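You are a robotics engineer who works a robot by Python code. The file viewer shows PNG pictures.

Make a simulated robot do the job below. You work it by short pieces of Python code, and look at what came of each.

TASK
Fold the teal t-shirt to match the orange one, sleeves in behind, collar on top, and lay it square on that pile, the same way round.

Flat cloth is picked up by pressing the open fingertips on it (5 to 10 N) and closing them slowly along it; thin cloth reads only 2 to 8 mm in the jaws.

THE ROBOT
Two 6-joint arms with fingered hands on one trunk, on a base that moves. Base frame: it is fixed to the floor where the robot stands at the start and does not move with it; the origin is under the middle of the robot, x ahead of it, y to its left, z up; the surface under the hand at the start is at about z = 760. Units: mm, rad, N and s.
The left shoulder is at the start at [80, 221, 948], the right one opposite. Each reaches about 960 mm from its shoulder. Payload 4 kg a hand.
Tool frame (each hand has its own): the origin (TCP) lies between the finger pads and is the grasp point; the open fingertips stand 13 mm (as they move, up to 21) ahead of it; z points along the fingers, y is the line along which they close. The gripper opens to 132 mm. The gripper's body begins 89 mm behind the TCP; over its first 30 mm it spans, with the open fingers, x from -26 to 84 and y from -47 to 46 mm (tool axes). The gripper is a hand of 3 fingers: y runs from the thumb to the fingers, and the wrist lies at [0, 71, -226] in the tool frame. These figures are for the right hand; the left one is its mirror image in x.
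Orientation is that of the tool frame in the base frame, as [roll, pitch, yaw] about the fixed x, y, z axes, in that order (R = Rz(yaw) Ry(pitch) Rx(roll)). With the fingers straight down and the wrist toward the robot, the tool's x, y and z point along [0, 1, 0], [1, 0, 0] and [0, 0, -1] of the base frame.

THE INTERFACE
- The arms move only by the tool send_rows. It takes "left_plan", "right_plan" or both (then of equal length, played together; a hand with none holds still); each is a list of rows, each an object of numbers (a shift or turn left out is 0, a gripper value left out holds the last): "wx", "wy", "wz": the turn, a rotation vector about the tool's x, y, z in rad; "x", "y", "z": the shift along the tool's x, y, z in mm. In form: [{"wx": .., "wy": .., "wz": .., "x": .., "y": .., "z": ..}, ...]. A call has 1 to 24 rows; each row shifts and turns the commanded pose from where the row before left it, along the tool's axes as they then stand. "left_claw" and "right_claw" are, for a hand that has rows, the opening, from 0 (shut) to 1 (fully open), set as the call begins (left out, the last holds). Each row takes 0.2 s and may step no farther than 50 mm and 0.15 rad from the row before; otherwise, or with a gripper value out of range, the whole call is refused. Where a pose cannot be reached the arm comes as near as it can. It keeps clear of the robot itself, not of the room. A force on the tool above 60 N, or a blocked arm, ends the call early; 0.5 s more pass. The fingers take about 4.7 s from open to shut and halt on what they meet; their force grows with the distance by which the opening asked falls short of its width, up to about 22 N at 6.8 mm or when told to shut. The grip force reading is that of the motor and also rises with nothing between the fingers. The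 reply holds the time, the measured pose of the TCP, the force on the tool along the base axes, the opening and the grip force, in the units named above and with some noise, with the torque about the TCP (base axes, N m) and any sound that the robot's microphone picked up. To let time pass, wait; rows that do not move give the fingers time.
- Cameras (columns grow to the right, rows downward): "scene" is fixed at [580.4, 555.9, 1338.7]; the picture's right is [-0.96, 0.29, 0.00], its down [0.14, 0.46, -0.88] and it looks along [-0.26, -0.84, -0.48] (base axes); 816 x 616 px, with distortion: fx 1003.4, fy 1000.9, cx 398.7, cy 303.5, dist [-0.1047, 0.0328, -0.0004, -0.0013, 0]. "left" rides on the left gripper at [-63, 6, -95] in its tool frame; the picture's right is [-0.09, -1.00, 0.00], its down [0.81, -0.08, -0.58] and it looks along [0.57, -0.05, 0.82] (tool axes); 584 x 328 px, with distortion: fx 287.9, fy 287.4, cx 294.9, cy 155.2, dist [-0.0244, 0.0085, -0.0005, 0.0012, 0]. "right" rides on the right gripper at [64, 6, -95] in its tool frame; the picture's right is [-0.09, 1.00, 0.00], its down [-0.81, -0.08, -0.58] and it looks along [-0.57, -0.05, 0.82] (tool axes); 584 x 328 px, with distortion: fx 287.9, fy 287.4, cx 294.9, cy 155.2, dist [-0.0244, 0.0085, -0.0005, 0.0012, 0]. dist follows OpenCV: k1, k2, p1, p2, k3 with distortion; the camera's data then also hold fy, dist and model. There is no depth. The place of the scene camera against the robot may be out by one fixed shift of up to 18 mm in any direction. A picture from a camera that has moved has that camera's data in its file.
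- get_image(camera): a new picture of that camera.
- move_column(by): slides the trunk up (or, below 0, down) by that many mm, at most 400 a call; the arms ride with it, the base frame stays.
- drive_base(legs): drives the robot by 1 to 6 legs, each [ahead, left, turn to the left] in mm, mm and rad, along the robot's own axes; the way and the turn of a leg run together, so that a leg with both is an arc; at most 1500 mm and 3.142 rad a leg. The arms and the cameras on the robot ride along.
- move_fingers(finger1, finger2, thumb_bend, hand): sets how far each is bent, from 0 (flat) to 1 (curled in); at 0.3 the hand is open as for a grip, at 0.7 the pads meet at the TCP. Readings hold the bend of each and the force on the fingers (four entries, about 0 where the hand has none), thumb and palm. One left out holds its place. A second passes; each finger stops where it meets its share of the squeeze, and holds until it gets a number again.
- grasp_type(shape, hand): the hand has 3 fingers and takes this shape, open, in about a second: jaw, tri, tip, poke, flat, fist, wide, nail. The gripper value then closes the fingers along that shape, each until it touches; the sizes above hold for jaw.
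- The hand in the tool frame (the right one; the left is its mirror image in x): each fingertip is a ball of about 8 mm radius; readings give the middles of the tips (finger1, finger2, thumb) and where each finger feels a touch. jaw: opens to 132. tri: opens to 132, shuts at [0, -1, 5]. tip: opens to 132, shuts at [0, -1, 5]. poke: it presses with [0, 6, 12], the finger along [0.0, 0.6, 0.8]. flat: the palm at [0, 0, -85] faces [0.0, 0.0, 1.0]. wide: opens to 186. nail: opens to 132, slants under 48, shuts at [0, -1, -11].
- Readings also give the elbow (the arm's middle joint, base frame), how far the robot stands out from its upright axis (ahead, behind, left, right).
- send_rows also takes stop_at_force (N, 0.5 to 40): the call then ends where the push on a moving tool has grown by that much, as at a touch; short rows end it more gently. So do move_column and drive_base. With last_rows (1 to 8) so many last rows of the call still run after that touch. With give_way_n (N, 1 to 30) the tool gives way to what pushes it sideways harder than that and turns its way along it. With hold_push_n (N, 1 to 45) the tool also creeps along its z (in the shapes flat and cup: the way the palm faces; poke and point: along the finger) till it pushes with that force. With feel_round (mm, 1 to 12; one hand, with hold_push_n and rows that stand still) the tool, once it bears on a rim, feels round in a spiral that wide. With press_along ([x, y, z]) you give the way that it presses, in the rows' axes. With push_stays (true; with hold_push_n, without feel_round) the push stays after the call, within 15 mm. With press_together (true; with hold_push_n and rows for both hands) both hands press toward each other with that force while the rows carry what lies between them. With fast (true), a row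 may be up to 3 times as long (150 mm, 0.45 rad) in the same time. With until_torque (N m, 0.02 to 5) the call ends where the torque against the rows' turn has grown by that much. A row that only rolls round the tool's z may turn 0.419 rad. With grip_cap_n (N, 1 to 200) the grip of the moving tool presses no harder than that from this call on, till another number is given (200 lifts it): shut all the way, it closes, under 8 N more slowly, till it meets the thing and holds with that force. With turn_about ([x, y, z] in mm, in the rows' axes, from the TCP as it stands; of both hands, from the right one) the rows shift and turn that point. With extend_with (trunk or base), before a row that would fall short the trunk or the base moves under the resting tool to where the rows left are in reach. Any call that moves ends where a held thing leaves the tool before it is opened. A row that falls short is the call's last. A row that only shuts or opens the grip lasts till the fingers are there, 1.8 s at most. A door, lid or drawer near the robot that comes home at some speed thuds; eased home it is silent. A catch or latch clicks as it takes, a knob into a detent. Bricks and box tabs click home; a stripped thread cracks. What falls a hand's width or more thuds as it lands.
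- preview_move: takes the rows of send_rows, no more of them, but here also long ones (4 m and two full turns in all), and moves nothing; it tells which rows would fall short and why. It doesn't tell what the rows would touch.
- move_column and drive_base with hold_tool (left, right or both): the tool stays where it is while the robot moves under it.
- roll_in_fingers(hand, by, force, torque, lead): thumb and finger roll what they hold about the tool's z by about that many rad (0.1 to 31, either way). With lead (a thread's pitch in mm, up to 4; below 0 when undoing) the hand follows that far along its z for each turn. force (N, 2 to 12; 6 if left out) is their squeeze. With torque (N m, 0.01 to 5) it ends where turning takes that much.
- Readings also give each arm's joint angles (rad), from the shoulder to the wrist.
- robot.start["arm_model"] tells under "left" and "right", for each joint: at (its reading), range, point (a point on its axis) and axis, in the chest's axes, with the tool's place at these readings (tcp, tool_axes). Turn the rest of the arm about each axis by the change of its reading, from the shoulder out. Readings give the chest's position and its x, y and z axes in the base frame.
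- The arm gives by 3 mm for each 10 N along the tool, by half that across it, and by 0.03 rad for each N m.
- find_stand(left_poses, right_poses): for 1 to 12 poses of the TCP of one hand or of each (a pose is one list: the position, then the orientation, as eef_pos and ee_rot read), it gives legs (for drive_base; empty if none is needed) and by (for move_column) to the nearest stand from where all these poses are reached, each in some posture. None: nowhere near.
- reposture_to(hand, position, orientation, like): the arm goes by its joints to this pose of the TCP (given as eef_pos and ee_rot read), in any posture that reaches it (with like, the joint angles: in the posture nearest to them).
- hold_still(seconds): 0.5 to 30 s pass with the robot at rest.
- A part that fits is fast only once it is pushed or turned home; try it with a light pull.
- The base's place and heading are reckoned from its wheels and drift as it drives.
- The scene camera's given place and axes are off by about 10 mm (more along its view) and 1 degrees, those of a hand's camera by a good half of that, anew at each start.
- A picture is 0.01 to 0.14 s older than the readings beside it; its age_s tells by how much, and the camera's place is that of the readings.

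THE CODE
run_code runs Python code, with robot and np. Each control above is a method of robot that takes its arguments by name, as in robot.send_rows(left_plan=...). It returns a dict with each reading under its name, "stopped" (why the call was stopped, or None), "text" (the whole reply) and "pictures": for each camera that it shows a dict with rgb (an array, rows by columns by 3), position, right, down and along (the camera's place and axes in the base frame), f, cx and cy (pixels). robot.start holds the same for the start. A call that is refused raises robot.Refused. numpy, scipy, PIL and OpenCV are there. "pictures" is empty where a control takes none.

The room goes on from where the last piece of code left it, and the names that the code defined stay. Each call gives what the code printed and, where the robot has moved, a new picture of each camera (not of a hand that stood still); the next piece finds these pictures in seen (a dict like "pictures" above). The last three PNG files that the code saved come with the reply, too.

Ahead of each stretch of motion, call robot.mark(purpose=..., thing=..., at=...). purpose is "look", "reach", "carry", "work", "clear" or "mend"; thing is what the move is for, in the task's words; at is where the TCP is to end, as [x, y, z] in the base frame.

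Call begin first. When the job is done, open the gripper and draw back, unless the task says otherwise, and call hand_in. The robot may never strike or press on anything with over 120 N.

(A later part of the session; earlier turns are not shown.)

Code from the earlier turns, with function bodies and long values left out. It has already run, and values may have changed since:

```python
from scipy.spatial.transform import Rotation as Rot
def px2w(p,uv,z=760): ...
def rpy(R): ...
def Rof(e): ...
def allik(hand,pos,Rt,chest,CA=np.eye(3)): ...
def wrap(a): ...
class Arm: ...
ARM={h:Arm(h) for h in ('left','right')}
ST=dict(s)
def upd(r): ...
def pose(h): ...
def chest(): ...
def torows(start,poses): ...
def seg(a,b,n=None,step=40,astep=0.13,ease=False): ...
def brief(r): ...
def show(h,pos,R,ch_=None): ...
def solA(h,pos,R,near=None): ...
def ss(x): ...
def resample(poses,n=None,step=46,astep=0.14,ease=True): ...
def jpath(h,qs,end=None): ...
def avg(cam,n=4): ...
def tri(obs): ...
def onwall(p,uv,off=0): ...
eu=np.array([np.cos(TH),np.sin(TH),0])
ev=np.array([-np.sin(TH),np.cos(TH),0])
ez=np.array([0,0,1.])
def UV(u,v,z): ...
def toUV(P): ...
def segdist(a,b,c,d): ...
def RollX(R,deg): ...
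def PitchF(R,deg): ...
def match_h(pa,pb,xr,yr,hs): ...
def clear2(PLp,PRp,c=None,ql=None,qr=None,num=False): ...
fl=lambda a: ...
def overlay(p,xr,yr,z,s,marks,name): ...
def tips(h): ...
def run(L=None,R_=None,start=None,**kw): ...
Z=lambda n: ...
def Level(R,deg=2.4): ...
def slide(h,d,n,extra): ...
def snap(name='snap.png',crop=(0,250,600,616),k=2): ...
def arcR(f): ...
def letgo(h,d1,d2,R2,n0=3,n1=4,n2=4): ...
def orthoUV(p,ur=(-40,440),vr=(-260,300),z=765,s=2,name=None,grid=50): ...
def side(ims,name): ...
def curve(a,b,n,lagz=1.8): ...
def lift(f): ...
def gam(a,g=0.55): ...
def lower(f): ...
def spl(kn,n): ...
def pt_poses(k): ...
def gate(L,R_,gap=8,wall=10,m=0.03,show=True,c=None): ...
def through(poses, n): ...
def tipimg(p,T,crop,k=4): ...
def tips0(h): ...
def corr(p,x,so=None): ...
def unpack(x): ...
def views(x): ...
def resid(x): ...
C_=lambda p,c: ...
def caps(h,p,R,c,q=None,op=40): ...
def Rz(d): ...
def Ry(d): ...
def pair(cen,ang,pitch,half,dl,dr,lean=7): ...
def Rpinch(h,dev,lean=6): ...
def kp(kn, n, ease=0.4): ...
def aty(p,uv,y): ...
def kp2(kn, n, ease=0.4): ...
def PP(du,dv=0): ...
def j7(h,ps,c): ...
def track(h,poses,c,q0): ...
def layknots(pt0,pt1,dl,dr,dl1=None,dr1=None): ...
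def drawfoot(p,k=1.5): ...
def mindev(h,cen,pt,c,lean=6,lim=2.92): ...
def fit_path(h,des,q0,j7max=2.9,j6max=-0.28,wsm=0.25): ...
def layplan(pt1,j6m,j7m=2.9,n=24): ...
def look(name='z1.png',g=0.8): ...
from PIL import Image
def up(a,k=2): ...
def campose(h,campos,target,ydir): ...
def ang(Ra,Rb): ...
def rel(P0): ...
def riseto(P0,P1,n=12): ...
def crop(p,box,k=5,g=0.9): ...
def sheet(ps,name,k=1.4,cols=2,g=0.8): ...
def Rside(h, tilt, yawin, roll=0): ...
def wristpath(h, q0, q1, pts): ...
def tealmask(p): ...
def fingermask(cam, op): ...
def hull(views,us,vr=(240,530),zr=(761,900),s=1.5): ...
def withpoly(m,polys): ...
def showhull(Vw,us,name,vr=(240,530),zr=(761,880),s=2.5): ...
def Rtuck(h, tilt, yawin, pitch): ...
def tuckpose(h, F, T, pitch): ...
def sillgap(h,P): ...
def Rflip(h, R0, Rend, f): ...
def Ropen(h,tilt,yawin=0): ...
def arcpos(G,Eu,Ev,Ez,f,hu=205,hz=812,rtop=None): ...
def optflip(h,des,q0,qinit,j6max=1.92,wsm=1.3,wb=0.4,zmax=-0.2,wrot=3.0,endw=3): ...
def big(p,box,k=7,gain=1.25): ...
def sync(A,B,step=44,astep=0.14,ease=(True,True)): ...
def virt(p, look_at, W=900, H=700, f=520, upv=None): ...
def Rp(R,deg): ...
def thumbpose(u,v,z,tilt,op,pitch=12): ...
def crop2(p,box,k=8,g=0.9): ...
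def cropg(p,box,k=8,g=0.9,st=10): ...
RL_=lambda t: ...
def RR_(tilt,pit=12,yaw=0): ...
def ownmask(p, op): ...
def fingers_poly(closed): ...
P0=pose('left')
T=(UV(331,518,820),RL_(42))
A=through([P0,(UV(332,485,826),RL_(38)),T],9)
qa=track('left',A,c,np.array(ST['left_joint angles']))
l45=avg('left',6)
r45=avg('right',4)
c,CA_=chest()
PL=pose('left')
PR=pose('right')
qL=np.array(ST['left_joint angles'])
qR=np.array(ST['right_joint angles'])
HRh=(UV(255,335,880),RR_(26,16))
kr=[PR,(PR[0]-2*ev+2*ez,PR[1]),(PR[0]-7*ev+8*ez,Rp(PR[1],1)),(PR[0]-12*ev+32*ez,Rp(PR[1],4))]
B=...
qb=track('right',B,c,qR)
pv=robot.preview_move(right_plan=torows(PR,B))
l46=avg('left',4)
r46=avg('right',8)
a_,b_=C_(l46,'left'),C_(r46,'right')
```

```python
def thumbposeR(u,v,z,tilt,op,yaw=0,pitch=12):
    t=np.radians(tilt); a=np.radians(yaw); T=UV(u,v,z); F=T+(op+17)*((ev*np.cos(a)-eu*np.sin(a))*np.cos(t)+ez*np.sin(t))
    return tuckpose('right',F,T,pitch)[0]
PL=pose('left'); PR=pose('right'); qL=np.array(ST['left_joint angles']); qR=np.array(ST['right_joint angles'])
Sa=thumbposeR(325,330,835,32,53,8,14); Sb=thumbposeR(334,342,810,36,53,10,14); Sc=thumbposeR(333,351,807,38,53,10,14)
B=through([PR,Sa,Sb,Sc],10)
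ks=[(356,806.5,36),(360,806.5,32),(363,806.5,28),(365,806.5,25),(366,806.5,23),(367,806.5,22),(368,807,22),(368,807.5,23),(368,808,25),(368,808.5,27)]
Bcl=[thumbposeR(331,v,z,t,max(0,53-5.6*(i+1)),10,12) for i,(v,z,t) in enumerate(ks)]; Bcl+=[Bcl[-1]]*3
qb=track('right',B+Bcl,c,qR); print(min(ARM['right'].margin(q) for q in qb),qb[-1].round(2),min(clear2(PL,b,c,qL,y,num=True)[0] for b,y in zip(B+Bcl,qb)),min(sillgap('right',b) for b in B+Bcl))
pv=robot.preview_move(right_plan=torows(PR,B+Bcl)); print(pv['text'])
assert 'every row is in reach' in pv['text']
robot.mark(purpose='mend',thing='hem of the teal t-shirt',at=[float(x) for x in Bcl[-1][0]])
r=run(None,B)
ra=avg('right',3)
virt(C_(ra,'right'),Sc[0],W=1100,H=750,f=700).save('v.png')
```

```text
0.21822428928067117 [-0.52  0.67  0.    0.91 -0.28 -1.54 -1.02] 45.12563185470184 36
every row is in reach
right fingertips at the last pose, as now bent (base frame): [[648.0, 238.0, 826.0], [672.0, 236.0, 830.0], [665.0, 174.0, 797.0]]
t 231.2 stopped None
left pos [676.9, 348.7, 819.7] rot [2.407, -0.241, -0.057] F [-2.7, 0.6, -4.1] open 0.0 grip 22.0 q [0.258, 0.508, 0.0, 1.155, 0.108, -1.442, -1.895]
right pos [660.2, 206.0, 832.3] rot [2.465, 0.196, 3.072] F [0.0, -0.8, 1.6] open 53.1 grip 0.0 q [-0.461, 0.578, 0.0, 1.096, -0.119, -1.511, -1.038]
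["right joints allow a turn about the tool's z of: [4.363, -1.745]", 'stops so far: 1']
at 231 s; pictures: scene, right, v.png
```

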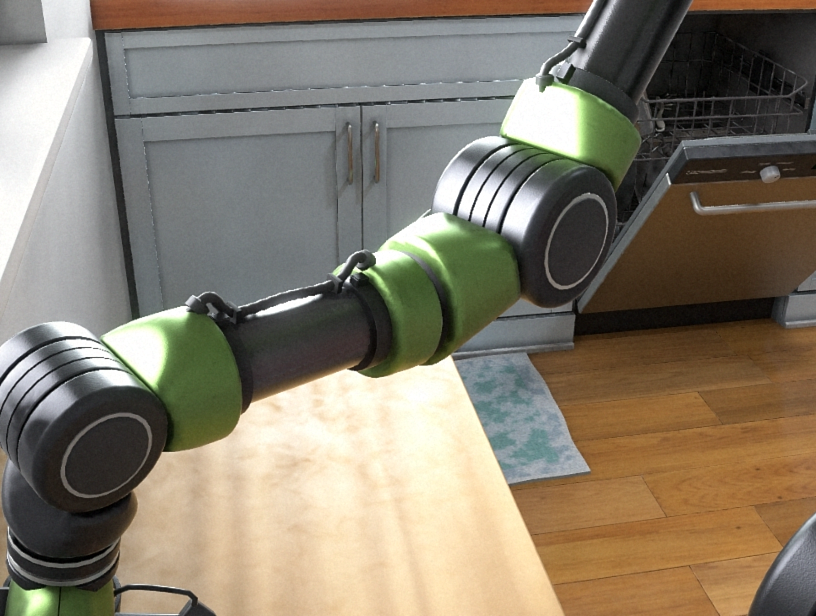

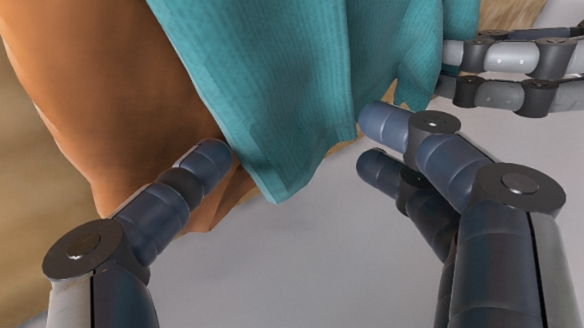

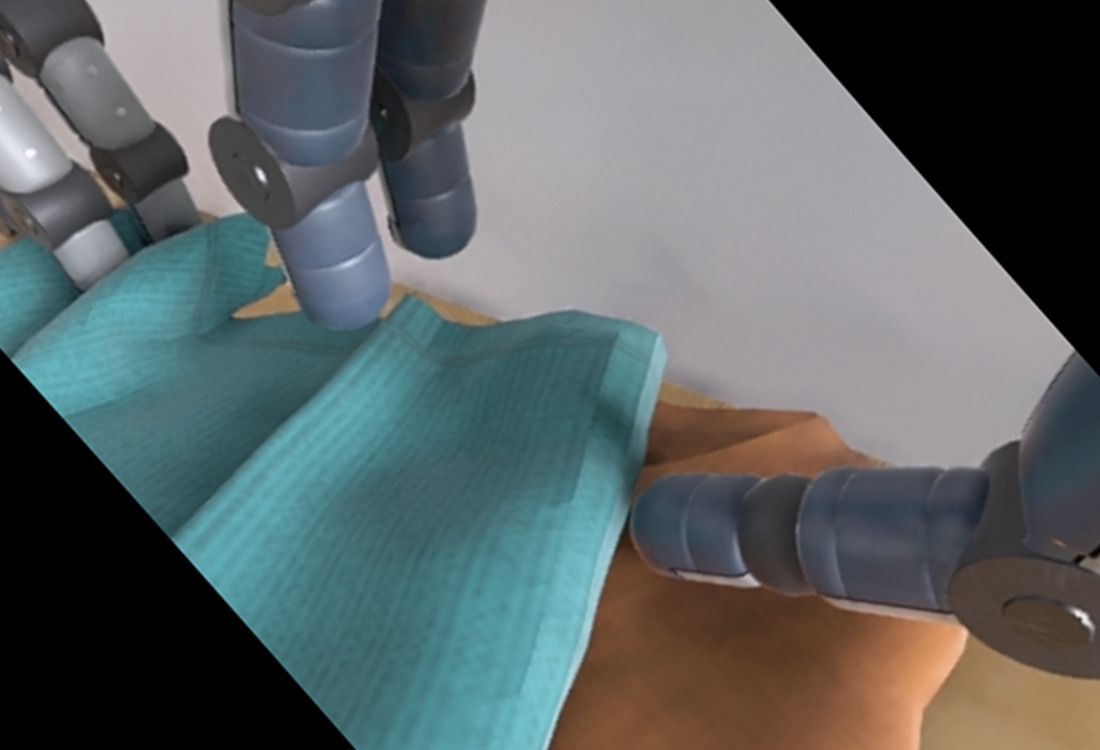

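```python
l_,r_=look('z1.png')
s_=avg('scene',4)
Image.fromarray(gam(s_['rgb'],0.8)).resize((1632,1232),Image.LANCZOS).save('v.png')
orthoUV(s_,ur=(-40,440),vr=(220,640),z=790,s=2.5,name='o1.png')
print(pose('left'),pose('right'))
for p,R in Bcl: print(np.round(toUV(p),1), np.round(R[:,2],2))
```

```text
(array([676.9, 348.7, 819.7]), array([[ 0.97, -0.2 ,  0.14],
       [-0.06, -0.73, -0.68],
       [ 0.24,  0.65, -0.72]])) (array([660.2, 206. , 832.3]), array([[-0.98, -0.07,  0.2 ],
       [ 0.07,  0.79,  0.61],
       [-0.19,  0.61, -0.76]]))
[[326.  378.6]] [ 0.16  0.59 -0.79]
[[326.1 381.8]] [ 0.16  0.53 -0.83]
[[326.3 383.7]] [ 0.17  0.47 -0.86]
[[326.6 384. ]] [ 0.17  0.43 -0.89]
[[327. 383.]] [ 0.18  0.4  -0.9 ]
[[327.4 381.6]] [ 0.18  0.38 -0.91]
[[327.8 380.1]] [ 0.18  0.38 -0.91]
[[328.3 377.4]] [ 0.18  0.4  -0.9 ]
[[328.8 374.5]] [ 0.17  0.43 -0.89]
[[329.  373.1]] [ 0.17  0.46 -0.87]
[[329.  373.1]] [ 0.17  0.46 -0.87]
[[329.  373.1]] [ 0.17  0.46 -0.87]
[[329.  373.1]] [ 0.17  0.46 -0.87]
at 231 s; pictures: z1.png, v.png, o1.png
```

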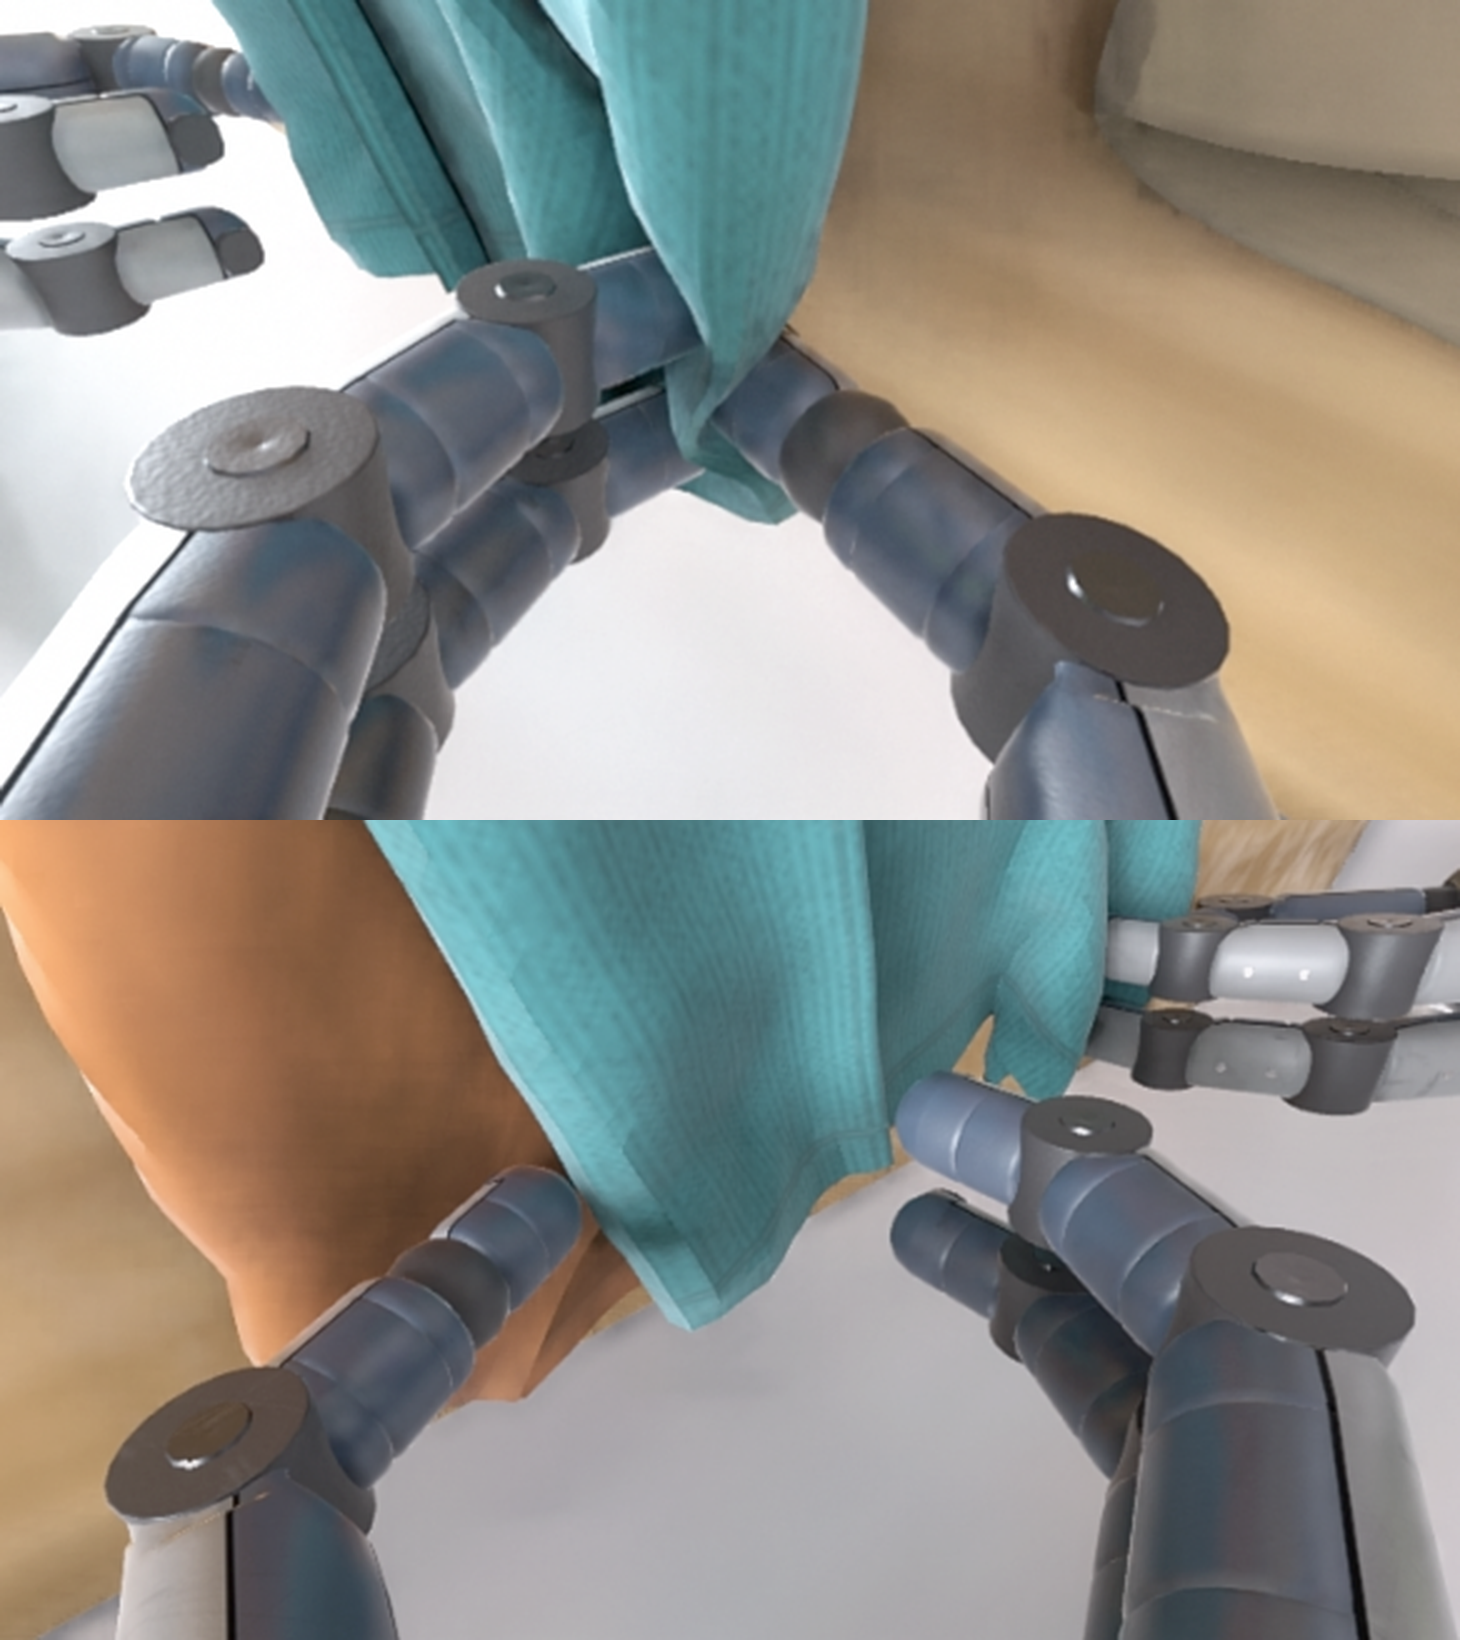

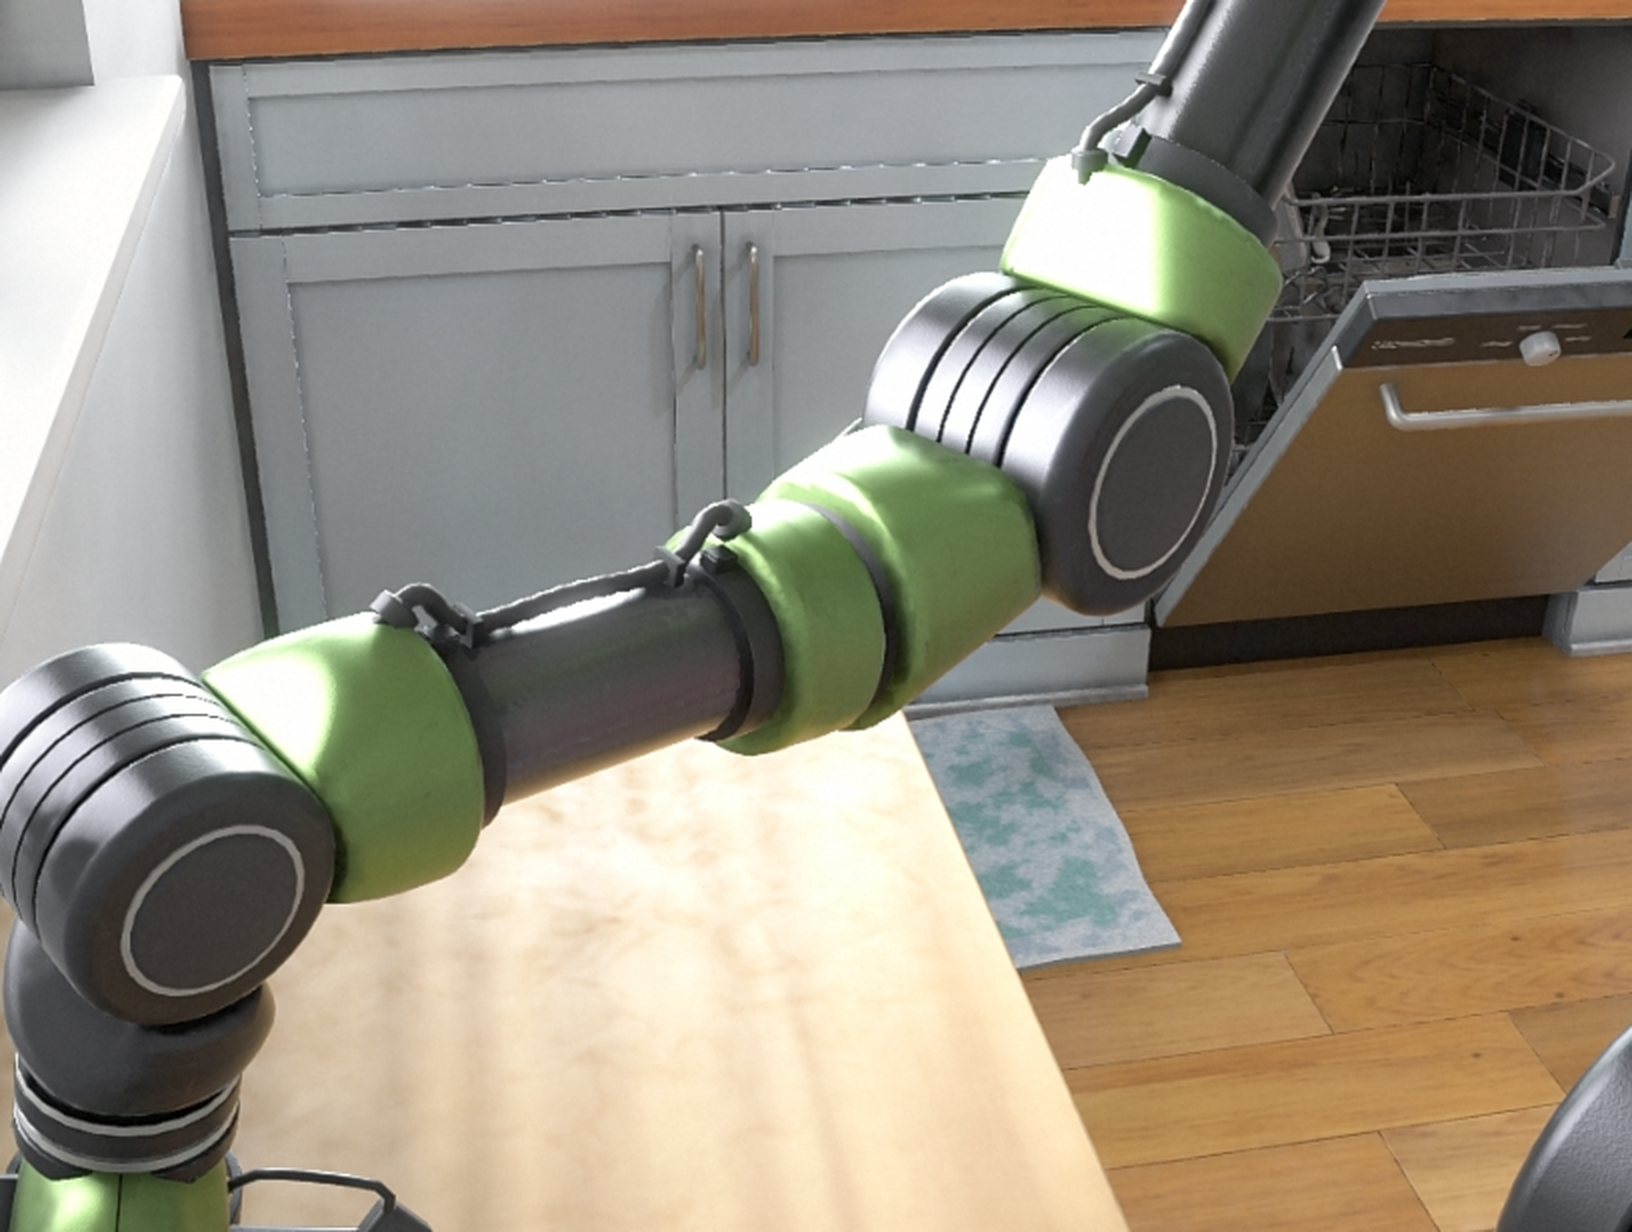

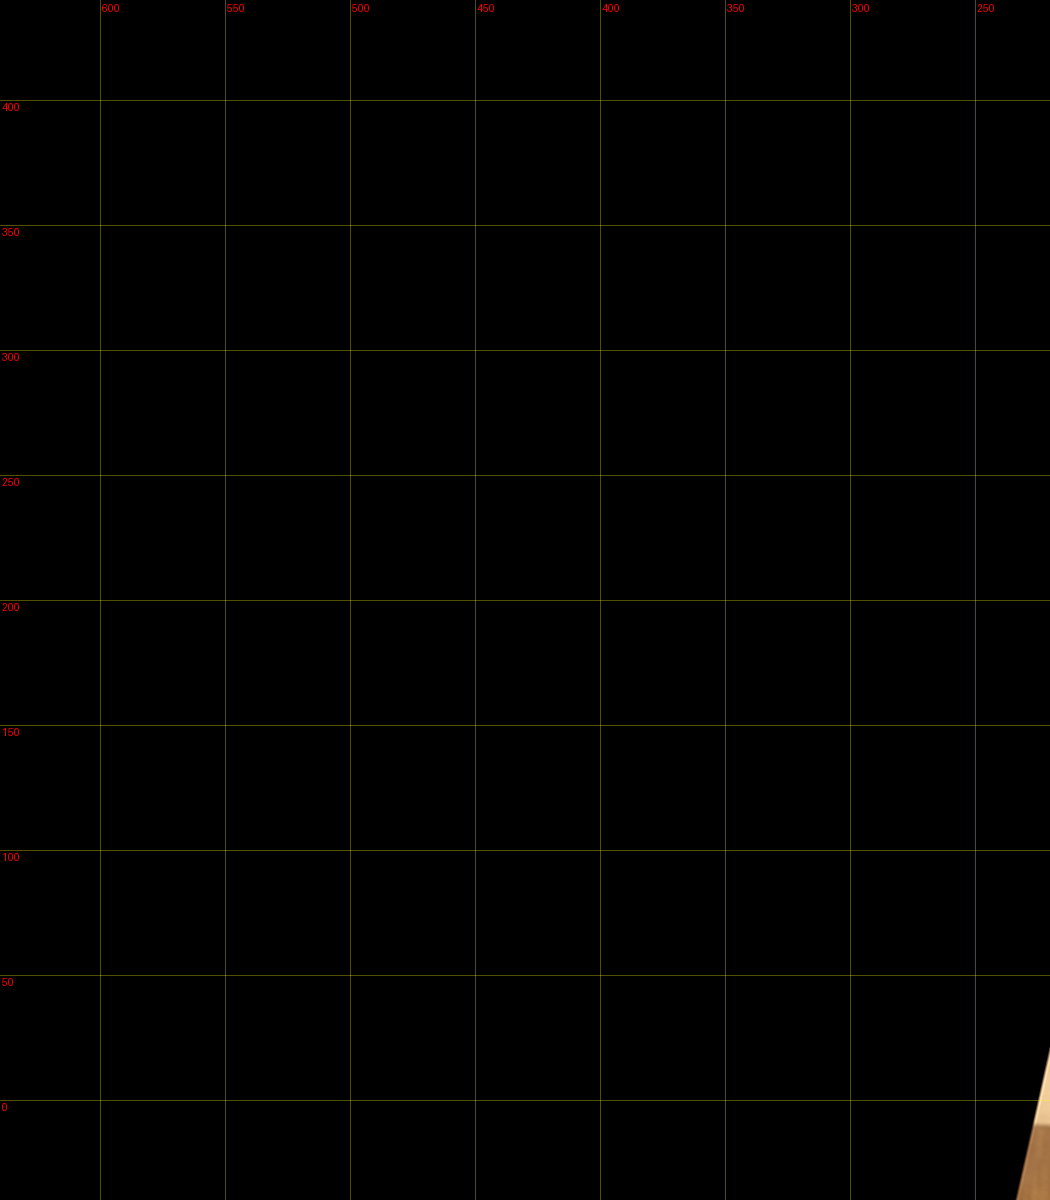

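```python
robot.mark(purpose='mend',thing='teal t-shirt: right fold at the hem',at=[float(x) for x in Bcl[-1][0]])
print(run(None,Bcl,right_claw=0.0))
print(tips('right'))
l_,r_=look('z1.png')
```

```text
t 234.2 stopped None
left pos [676.8, 348.6, 819.8] rot [2.407, -0.241, -0.057] F [-2.4, 0.8, -3.9] open 0.0 grip 22.2 q [0.258, 0.508, 0.0, 1.155, 0.108, -1.442, -1.895]
right pos [662.0, 204.3, 817.4] rot [2.656, 0.184, 3.126] F [-0.3, 0.0, 1.6] open 0.0 grip 22.0 q [-0.513, 0.67, 0.0, 0.93, -0.278, -1.548, -1.021]
["right joints allow a turn about the tool's z of: [1.92, -1.745]", 'stops so far: 1']
{'stopped': None, 'text': "t: 234.2\nleft_eef_pos: [676.8, 348.6, 819.8]\nleft_ee_rot: [2.407, -0.241, -0.057]\nleft_wrist_force: [-2.4, 0.8, -3.9]\nleft_mean force: [-2.42, 0.61, -3.97]\nleft_moment: [-0.61, -0.45, 0.02]\nleft_opening: 0.0\nleft_grip_force: 22.2\nleft_shape: jaw\nleft_bend: [0.7, 0.71, 0.7]\nleft_finger forces: [0.0, 0.0, 0.0, 0.1, 0.0, 0.1]\nleft_fingertips: [[-11.9, 5.9, 6.3], [11.3, 4.4, 6.1], [0.2, -6.3, 5.2]]\nleft_joint angles: [0.258, 0.508, 0.0, 1.155, 0.108, -1.442, -1.895]\nleft_elbow: [296.0, 360.0, 1037.0]\nright_eef_pos: [662.0, 204.3, 817.4]\nright_ee_rot: [2.656, 0.184, 3.126]\nright_wrist_force: [-0.3, 0.0, 1.6]\nright_mean force: [0.43, 0.27, 1.65]\nright_moment: [-0.03, 0.02, -0.02]\nright_opening: 0.0\nright_grip_force: 22.0\nright_shape: jaw\nright_bend: [0.7, 0.71, 0.7]\nright_finger forces: [0.0, 0.0, 0.0, 0.0, 0.0, 0.0]\nright_fingertips: [[12.5, 6.0, 6.3], [-11.4, 6.1, 5.7], [0.3, -6.2, 5.1]]\nright_joint angles: [-0.513, 0.67, 0.0, 0.93, -0.278, -1.548, -1.021]\nright_elbow: [317.0, -8.0, 1076.0]\nright joints allow a turn about the tool's z of: [1.92, -1.745]\ntrunk travel left (down, up): [-599.0, 241.0]\nrobot x, y, heading: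 [5.8, 79.3, 0.004]\nstands out: [690.0, 290.0, 410.0, 320.0]\nchest position: [12.1, 84.9, 1346.4]\nchest axes: [[1.0, 0.0028, -0.0032], [-0.0028, 1.0, -0.0011], [0.0031, 0.0011, 1.0]]\nstops so far: 1", 't': 234.2, 'left_eef_pos': [676.8, 348.6, 819.8], 'left_ee_rot': [2.407, -0.241, -0.057], 'left_wrist_force': [-2.4, 0.8, -3.9], 'left_mean force': [-2.42, 0.61, -3.97], 'left_moment': [-0.61, -0.45, 0.02], 'left_opening': 0.0, 'left_grip_force': 22.2, 'left_shape': 'jaw', 'left_bend': [0.7, 0.71, 0.7], 'left_finger forces': [0.0, 0.0, 0.0, 0.1, 0.0, 0.1], 'left_fingertips': [[-11.9, 5.9, 6.3], [11.3, 4.4, 6.1], [0.2, -6.3, 5.2]], 'left_joint angles': [0.258, 0.508, 0.0, 1.155, 0.108, -1.442, -1.895], 'left_elbow': [296.0, 360.0, 1037.0], 'right_eef_pos': [662.0, 204.3, 817.4], 'right_ee_rot': [2.656, 0.184, 3.126], 'right_wrist_force': [-0.3, 0.0, 1.6], 'right_mean force': [0.43, 0.27, 1.65], 'right_moment': [-0.03, 0.02, -0.02], 'right_opening': 0.0, 'right_grip_force': 22.0, 'right_shape': 'jaw', 'right_bend': [0.7, 0.71, 0.7], 'right_finger forces': [0.0, 0.0, 0.0, 0.0, 0.0, 0.0], 'right_fingertips': [[12.5, 6.0, 6.3], [-11.4, 6.1, 5.7], [0.3, -6.2, 5.1]], 'right_joint angles': [-0.513, 0.67, 0.0, 0.93, -0.278, -1.548, -1.021], 'right_elbow': [317.0, -8.0, 1076.0], "right joints allow a turn about the tool's z of": [1.92, -1.745], 'trunk travel left (down, up)': [-599.0, 241.0], 'robot x, y, heading': [5.8, 79.3, 0.004], 'stands out': [690.0, 290.0, 410.0, 320.0], 'chest position': [12.1, 84.9, 1346.4], 'chest axes': [[1.0, 0.0028, -0.0032], [-0.0028, 1.0, -0.0011], [0.0031, 0.0011, 1.0]], 'stops so far': 1, 'pictures': {}}
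[array([650.35, 212.73, 812.39]), array([673.73, 212.17, 817.33]), array([663.01, 201.18, 810.07])]
at 234 s; pictures: scene, right, z1.png
```

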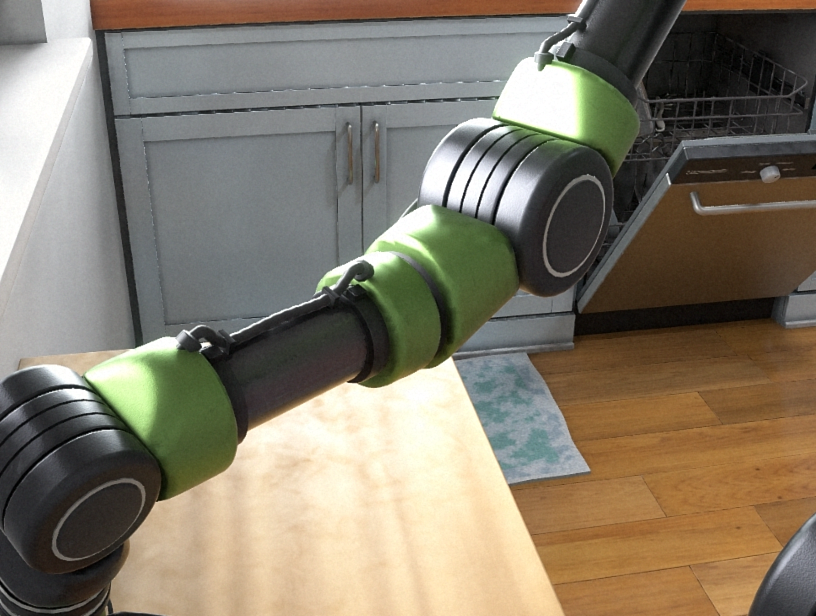

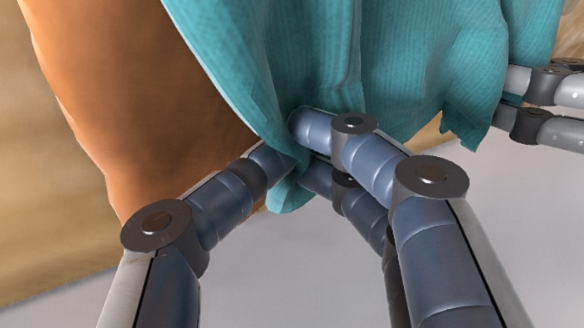

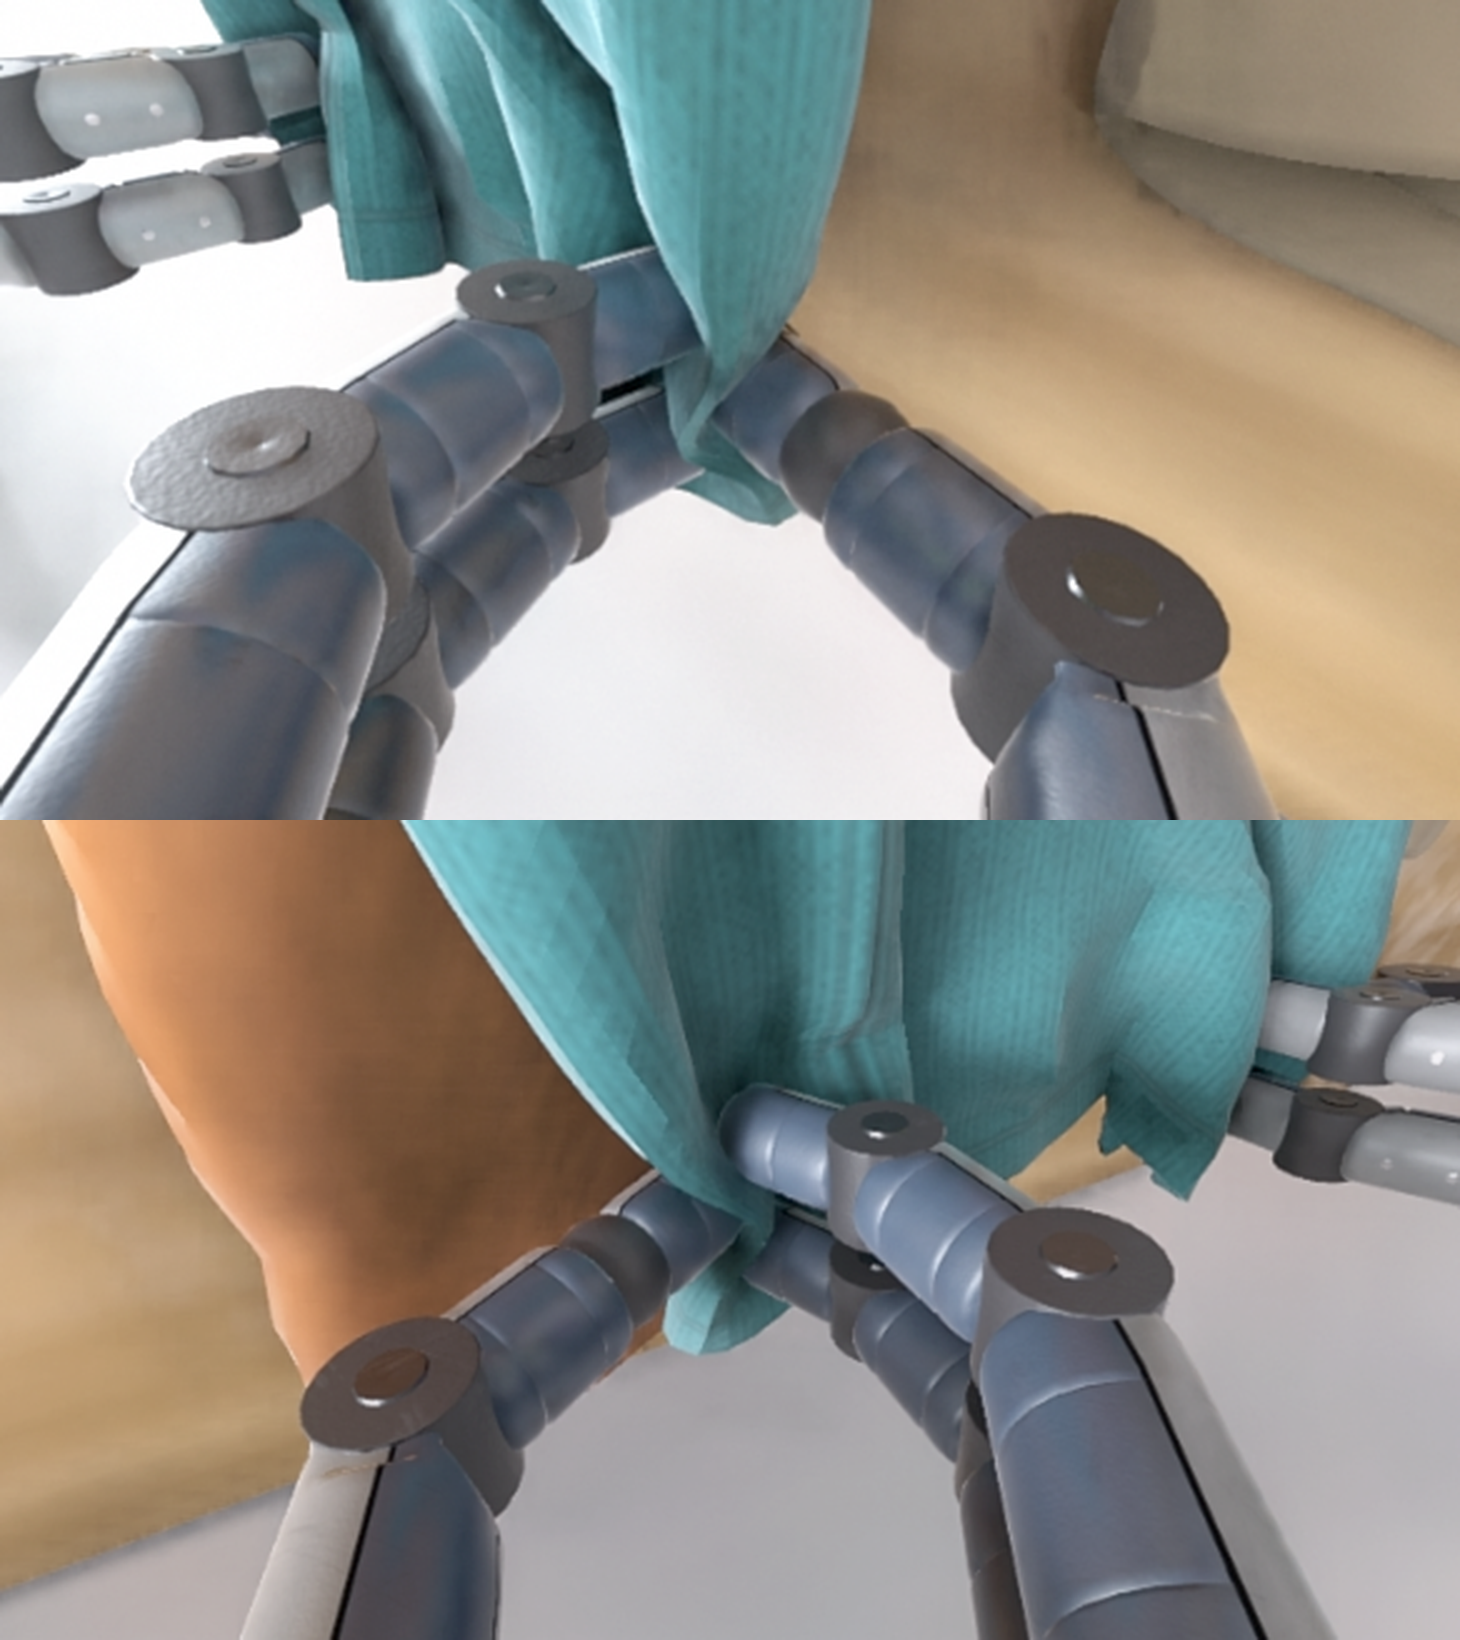

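```python
PRn=pose('right'); PLn=pose('left'); c=chest()[0]
qR=np.array(ST['right_joint angles']) if 'right_joint angles' in ST else None
print(qR)
qL=np.array(ST['left_joint angles'])
print(toUV(PRn[0]),toUV(PLn[0]))
for tilt,pit in [(28,14),(28,20),(32,20)]:
    E=(UV(337,316,819),RR_(tilt,pit,0))
    print(tilt,pit,clear2(PLn,E,c,qL,qR),sillgap('right',E),ang(PRn[1],E[1]))
```

```text
[-0.51  0.67  0.    0.93 -0.28 -1.55 -1.02]
[[329.49 373.7 ]] [[331.15 518.75]]
28 14 gap 113 f/f mL 0.57 mR 0.46 wall 80 21 38 4.138964659181333
28 20 gap 113 f/f mL 0.57 mR 0.46 wall 80 33 50 9.72468696331427
32 20 gap 114 f/f mL 0.57 mR 0.46 wall 80 31 48 10.348077623967232
at 234 s; pictures: none, as the robot has not moved
```

```python
E=(UV(337,316,821),RR_(28,19,0))
mid=(UV(335,345,823),Rot.from_matrix(np.array([PRn[1],E[1]])).mean().as_matrix())
path=through([PRn,mid,E],6)+[E]
robot.mark(purpose='mend',thing='teal t-shirt: draw the hem square on the pile',at=[float(x) for x in E[0]])
_=run(None,path)
l_,r_=look('z1.png')
side([virt(l_,UV(220,420,790),W=900,H=700,f=480),virt(r_,UV(220,400,790),W=900,H=700,f=480)],'v.png')
```

```text
t 236.0 stopped None
left pos [677.0, 347.8, 819.5] rot [2.407, -0.241, -0.057] F [-2.3, -2.0, -4.0] open 0.0 grip 22.1 q [0.257, 0.508, 0.0, 1.154, 0.11, -1.442, -1.894]
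right pos [663.3, 146.2, 820.7] rot [2.655, 0.327, 3.088] F [0.7, 3.2, 1.6] open 0.0 grip 22.1 q [-0.454, 0.482, 0.0, 1.232, -0.344, -1.529, -1.042]
["right joints allow a turn about the tool's z of: [4.363, -1.745]", 'stops so far: 1']
at 237 s; pictures: scene, right, z1.png, v.png
```

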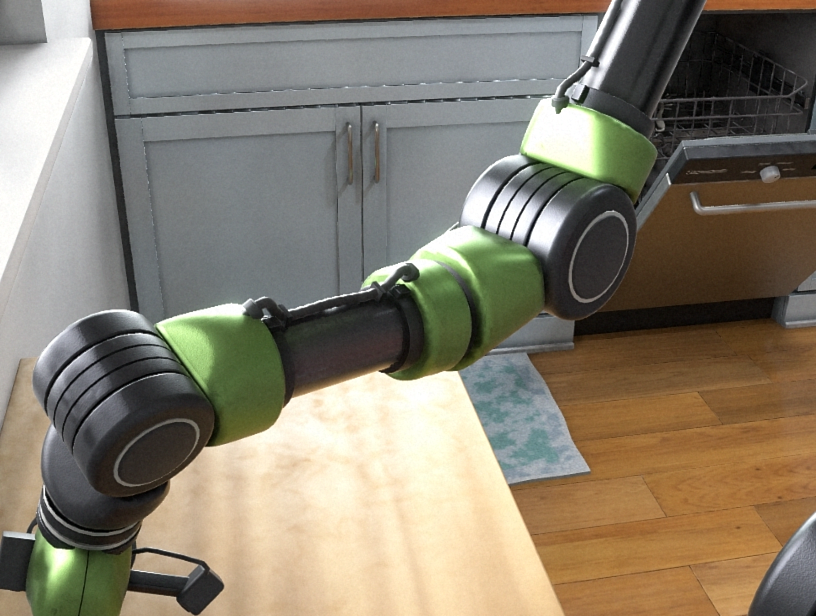

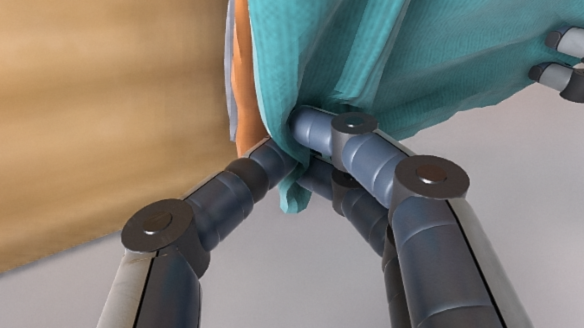

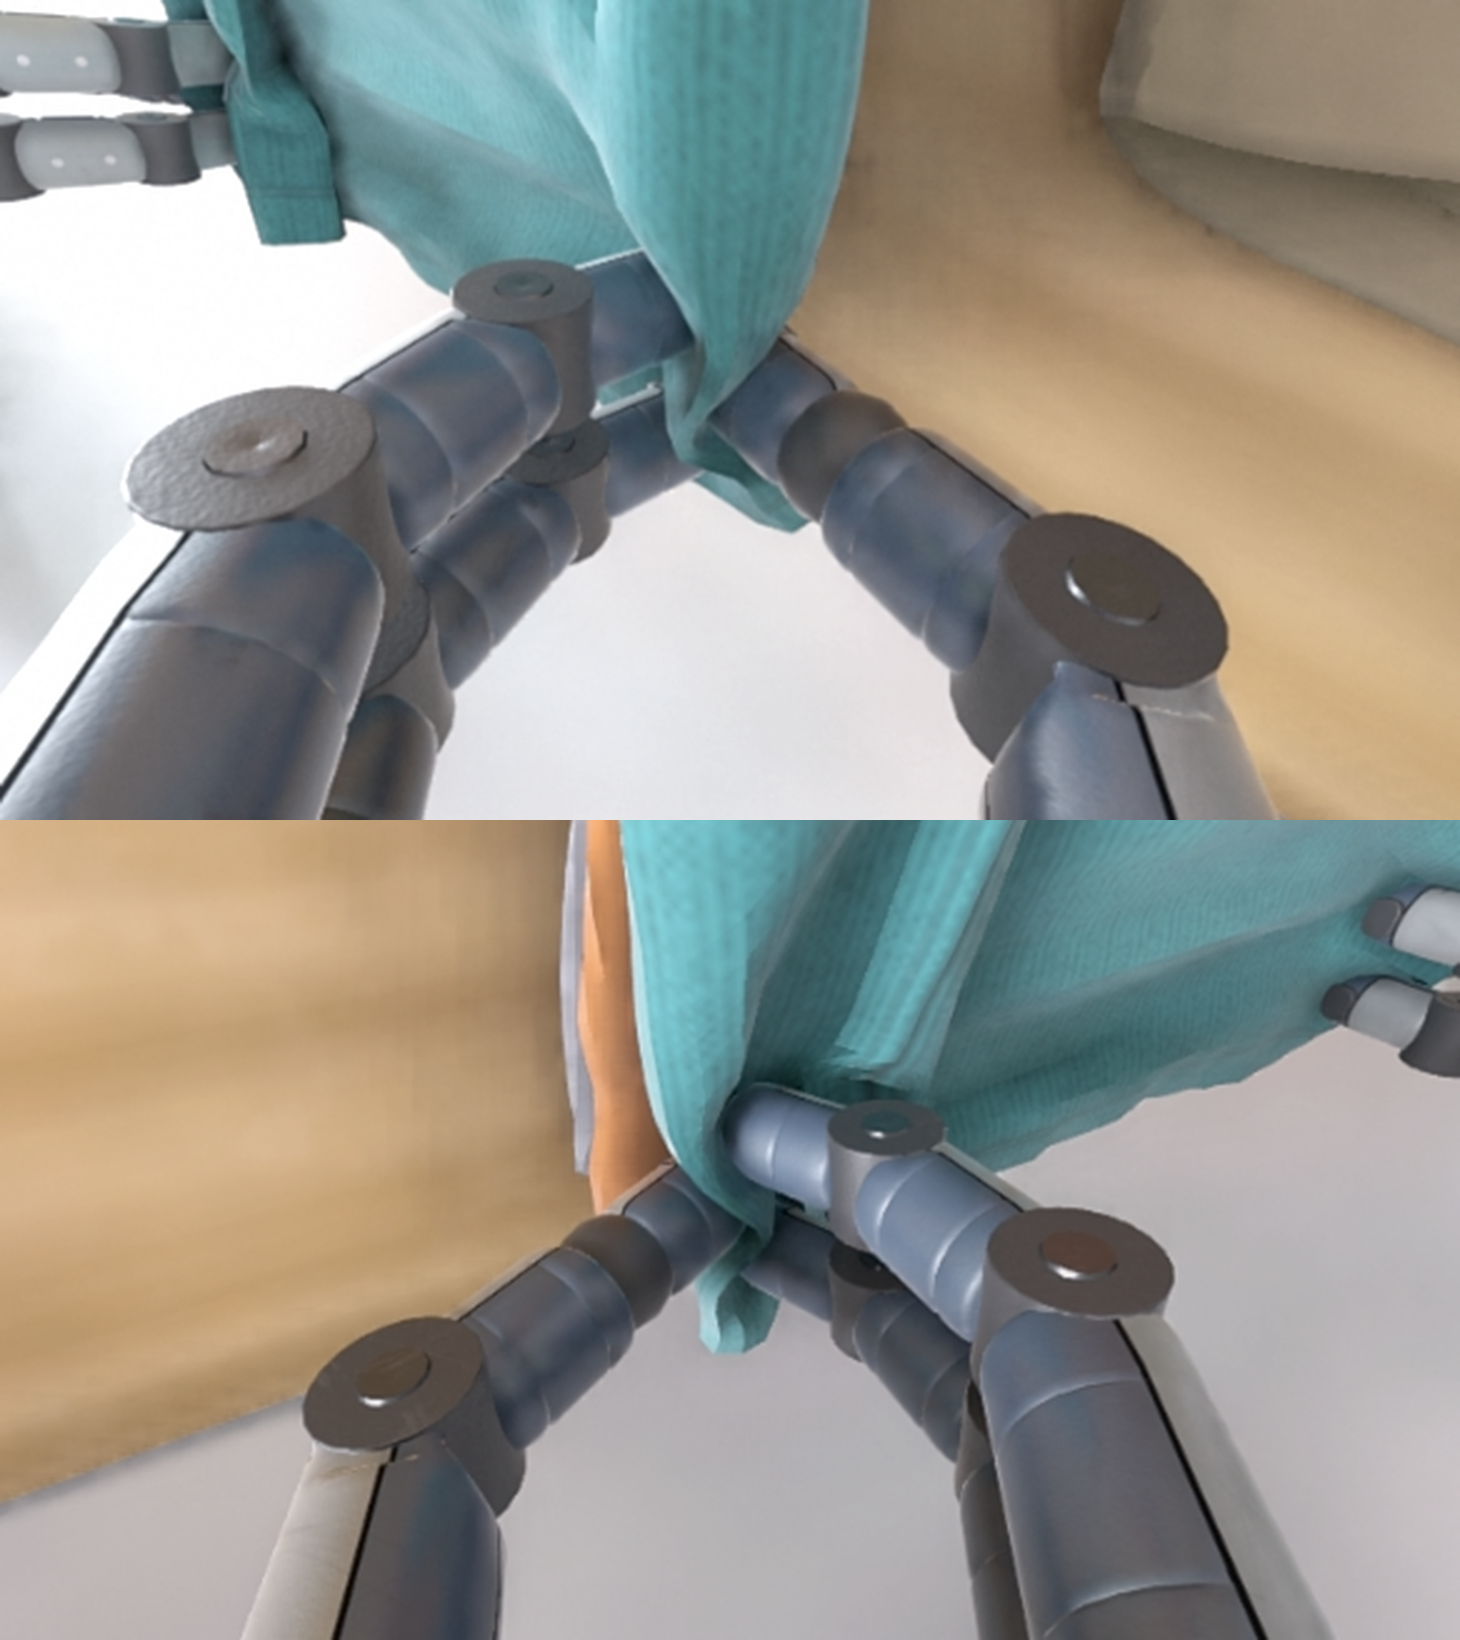

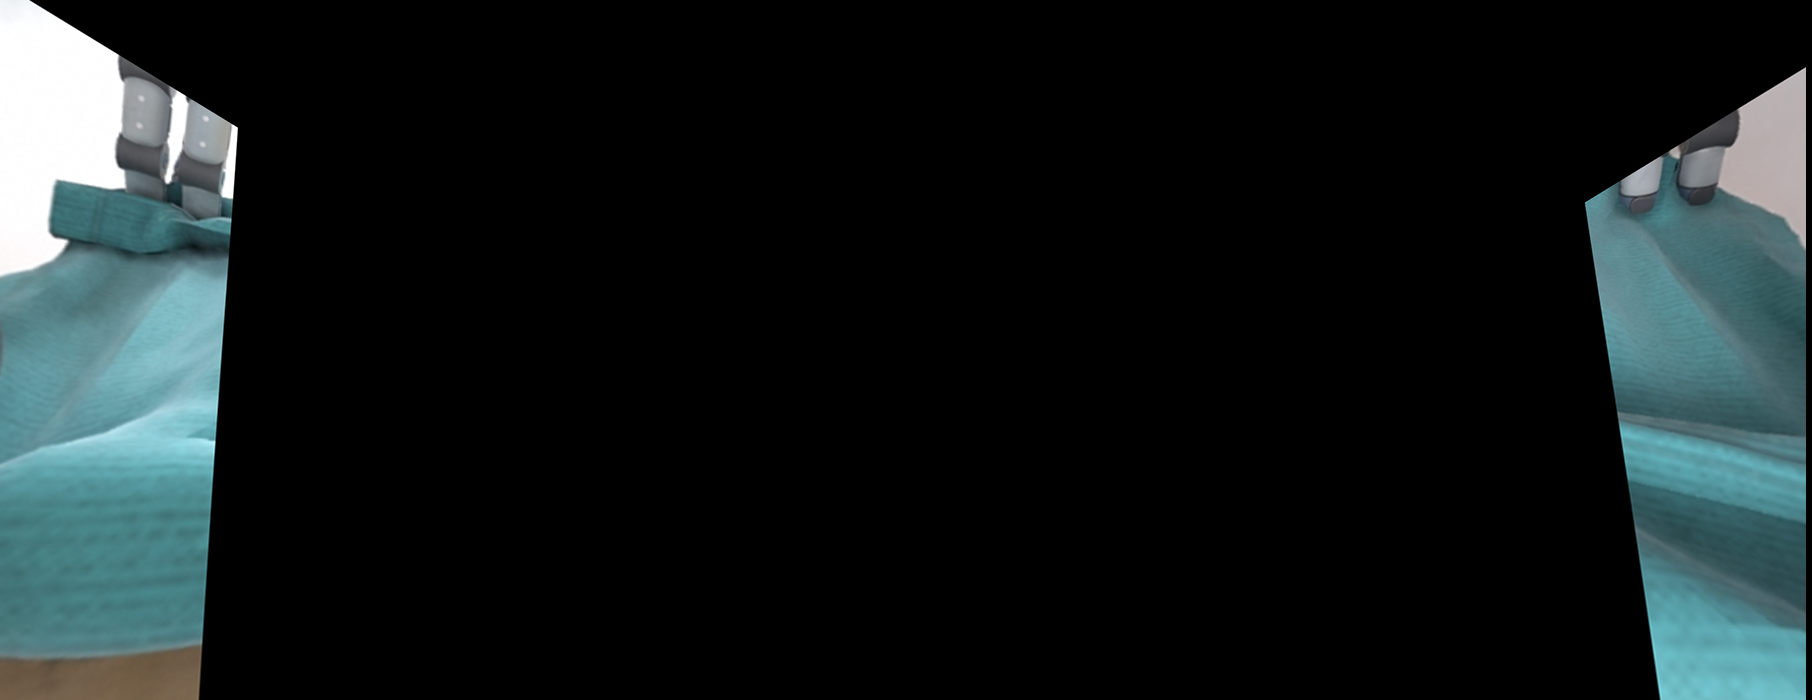

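```python
PRn=pose('right'); PLn=pose('left'); c=chest()[0]
qR=np.array(ST['right_joint angles']); qL=np.array(ST['left_joint angles'])
def camof(h,P):
    p,R=P; sx=1 if h=='right' else -1
    pos=p+R@np.array([sx*63.5,6,-95]); al=R@np.array([-sx*0.57,-0.05,0.82])
    hit=pos+al*(785-pos[2])/al[2]
    return np.round(toUV(pos)[0]),round(pos[2]),np.round(toUV(hit)[0])
for (u,v,z,tilt,pit,yaw) in [(170,380,880,28,12,0),(150,385,890,28,8,0),(150,385,890,20,0,0),(160,390,900,25,5,0),(160,390,900,25,-5,0),(140,400,880,30,12,0),(170,380,920,25,0,0)]:
    P=(UV(u,v,z),RR_(tilt,pit,yaw))
    print((u,v,z,tilt,pit,yaw),clear2(PLn,P,c,qL,qR),camof('right',P))
```

```text
(170, 380, 880, 28, 12, 0) gap 96 elb/f mL 0.57 mR 0.48 wall 80 49 (array([ 91., 338.]), 952, array([282., 437.]))
(150, 385, 890, 28, 8, 0) gap 81 elb/f mL 0.57 mR 0.48 wall 80 49 (array([ 76., 343.]), 967, array([257., 443.]))
(150, 385, 890, 20, 0, 0) gap 78 elb/f mL 0.57 mR 0.48 wall 80 49 (array([ 87., 356.]), 981, array([227., 419.]))
(160, 390, 900, 25, 5, 0) gap 79 elb/f mL 0.57 mR 0.48 wall 80 49 (array([ 90., 353.]), 983, array([264., 443.]))
(160, 390, 900, 25, -5, 0) gap 86 elb/f mL 0.57 mR 0.48 wall 80 49 (array([106., 353.]), 994, array([232., 435.]))
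(140, 400, 880, 30, 12, 0) gap 68 elb/f mL 0.57 mR 0.48 wall 80 49 (array([ 62., 355.]), 950, array([253., 463.]))
(170, 380, 920, 25, 0, 0) gap 93 elb/f mL 0.57 mR 0.48 wall 80 49 (array([108., 343.]), 1009, array([271., 437.]))
at 237 s; pictures: none, as the robot has not moved
```

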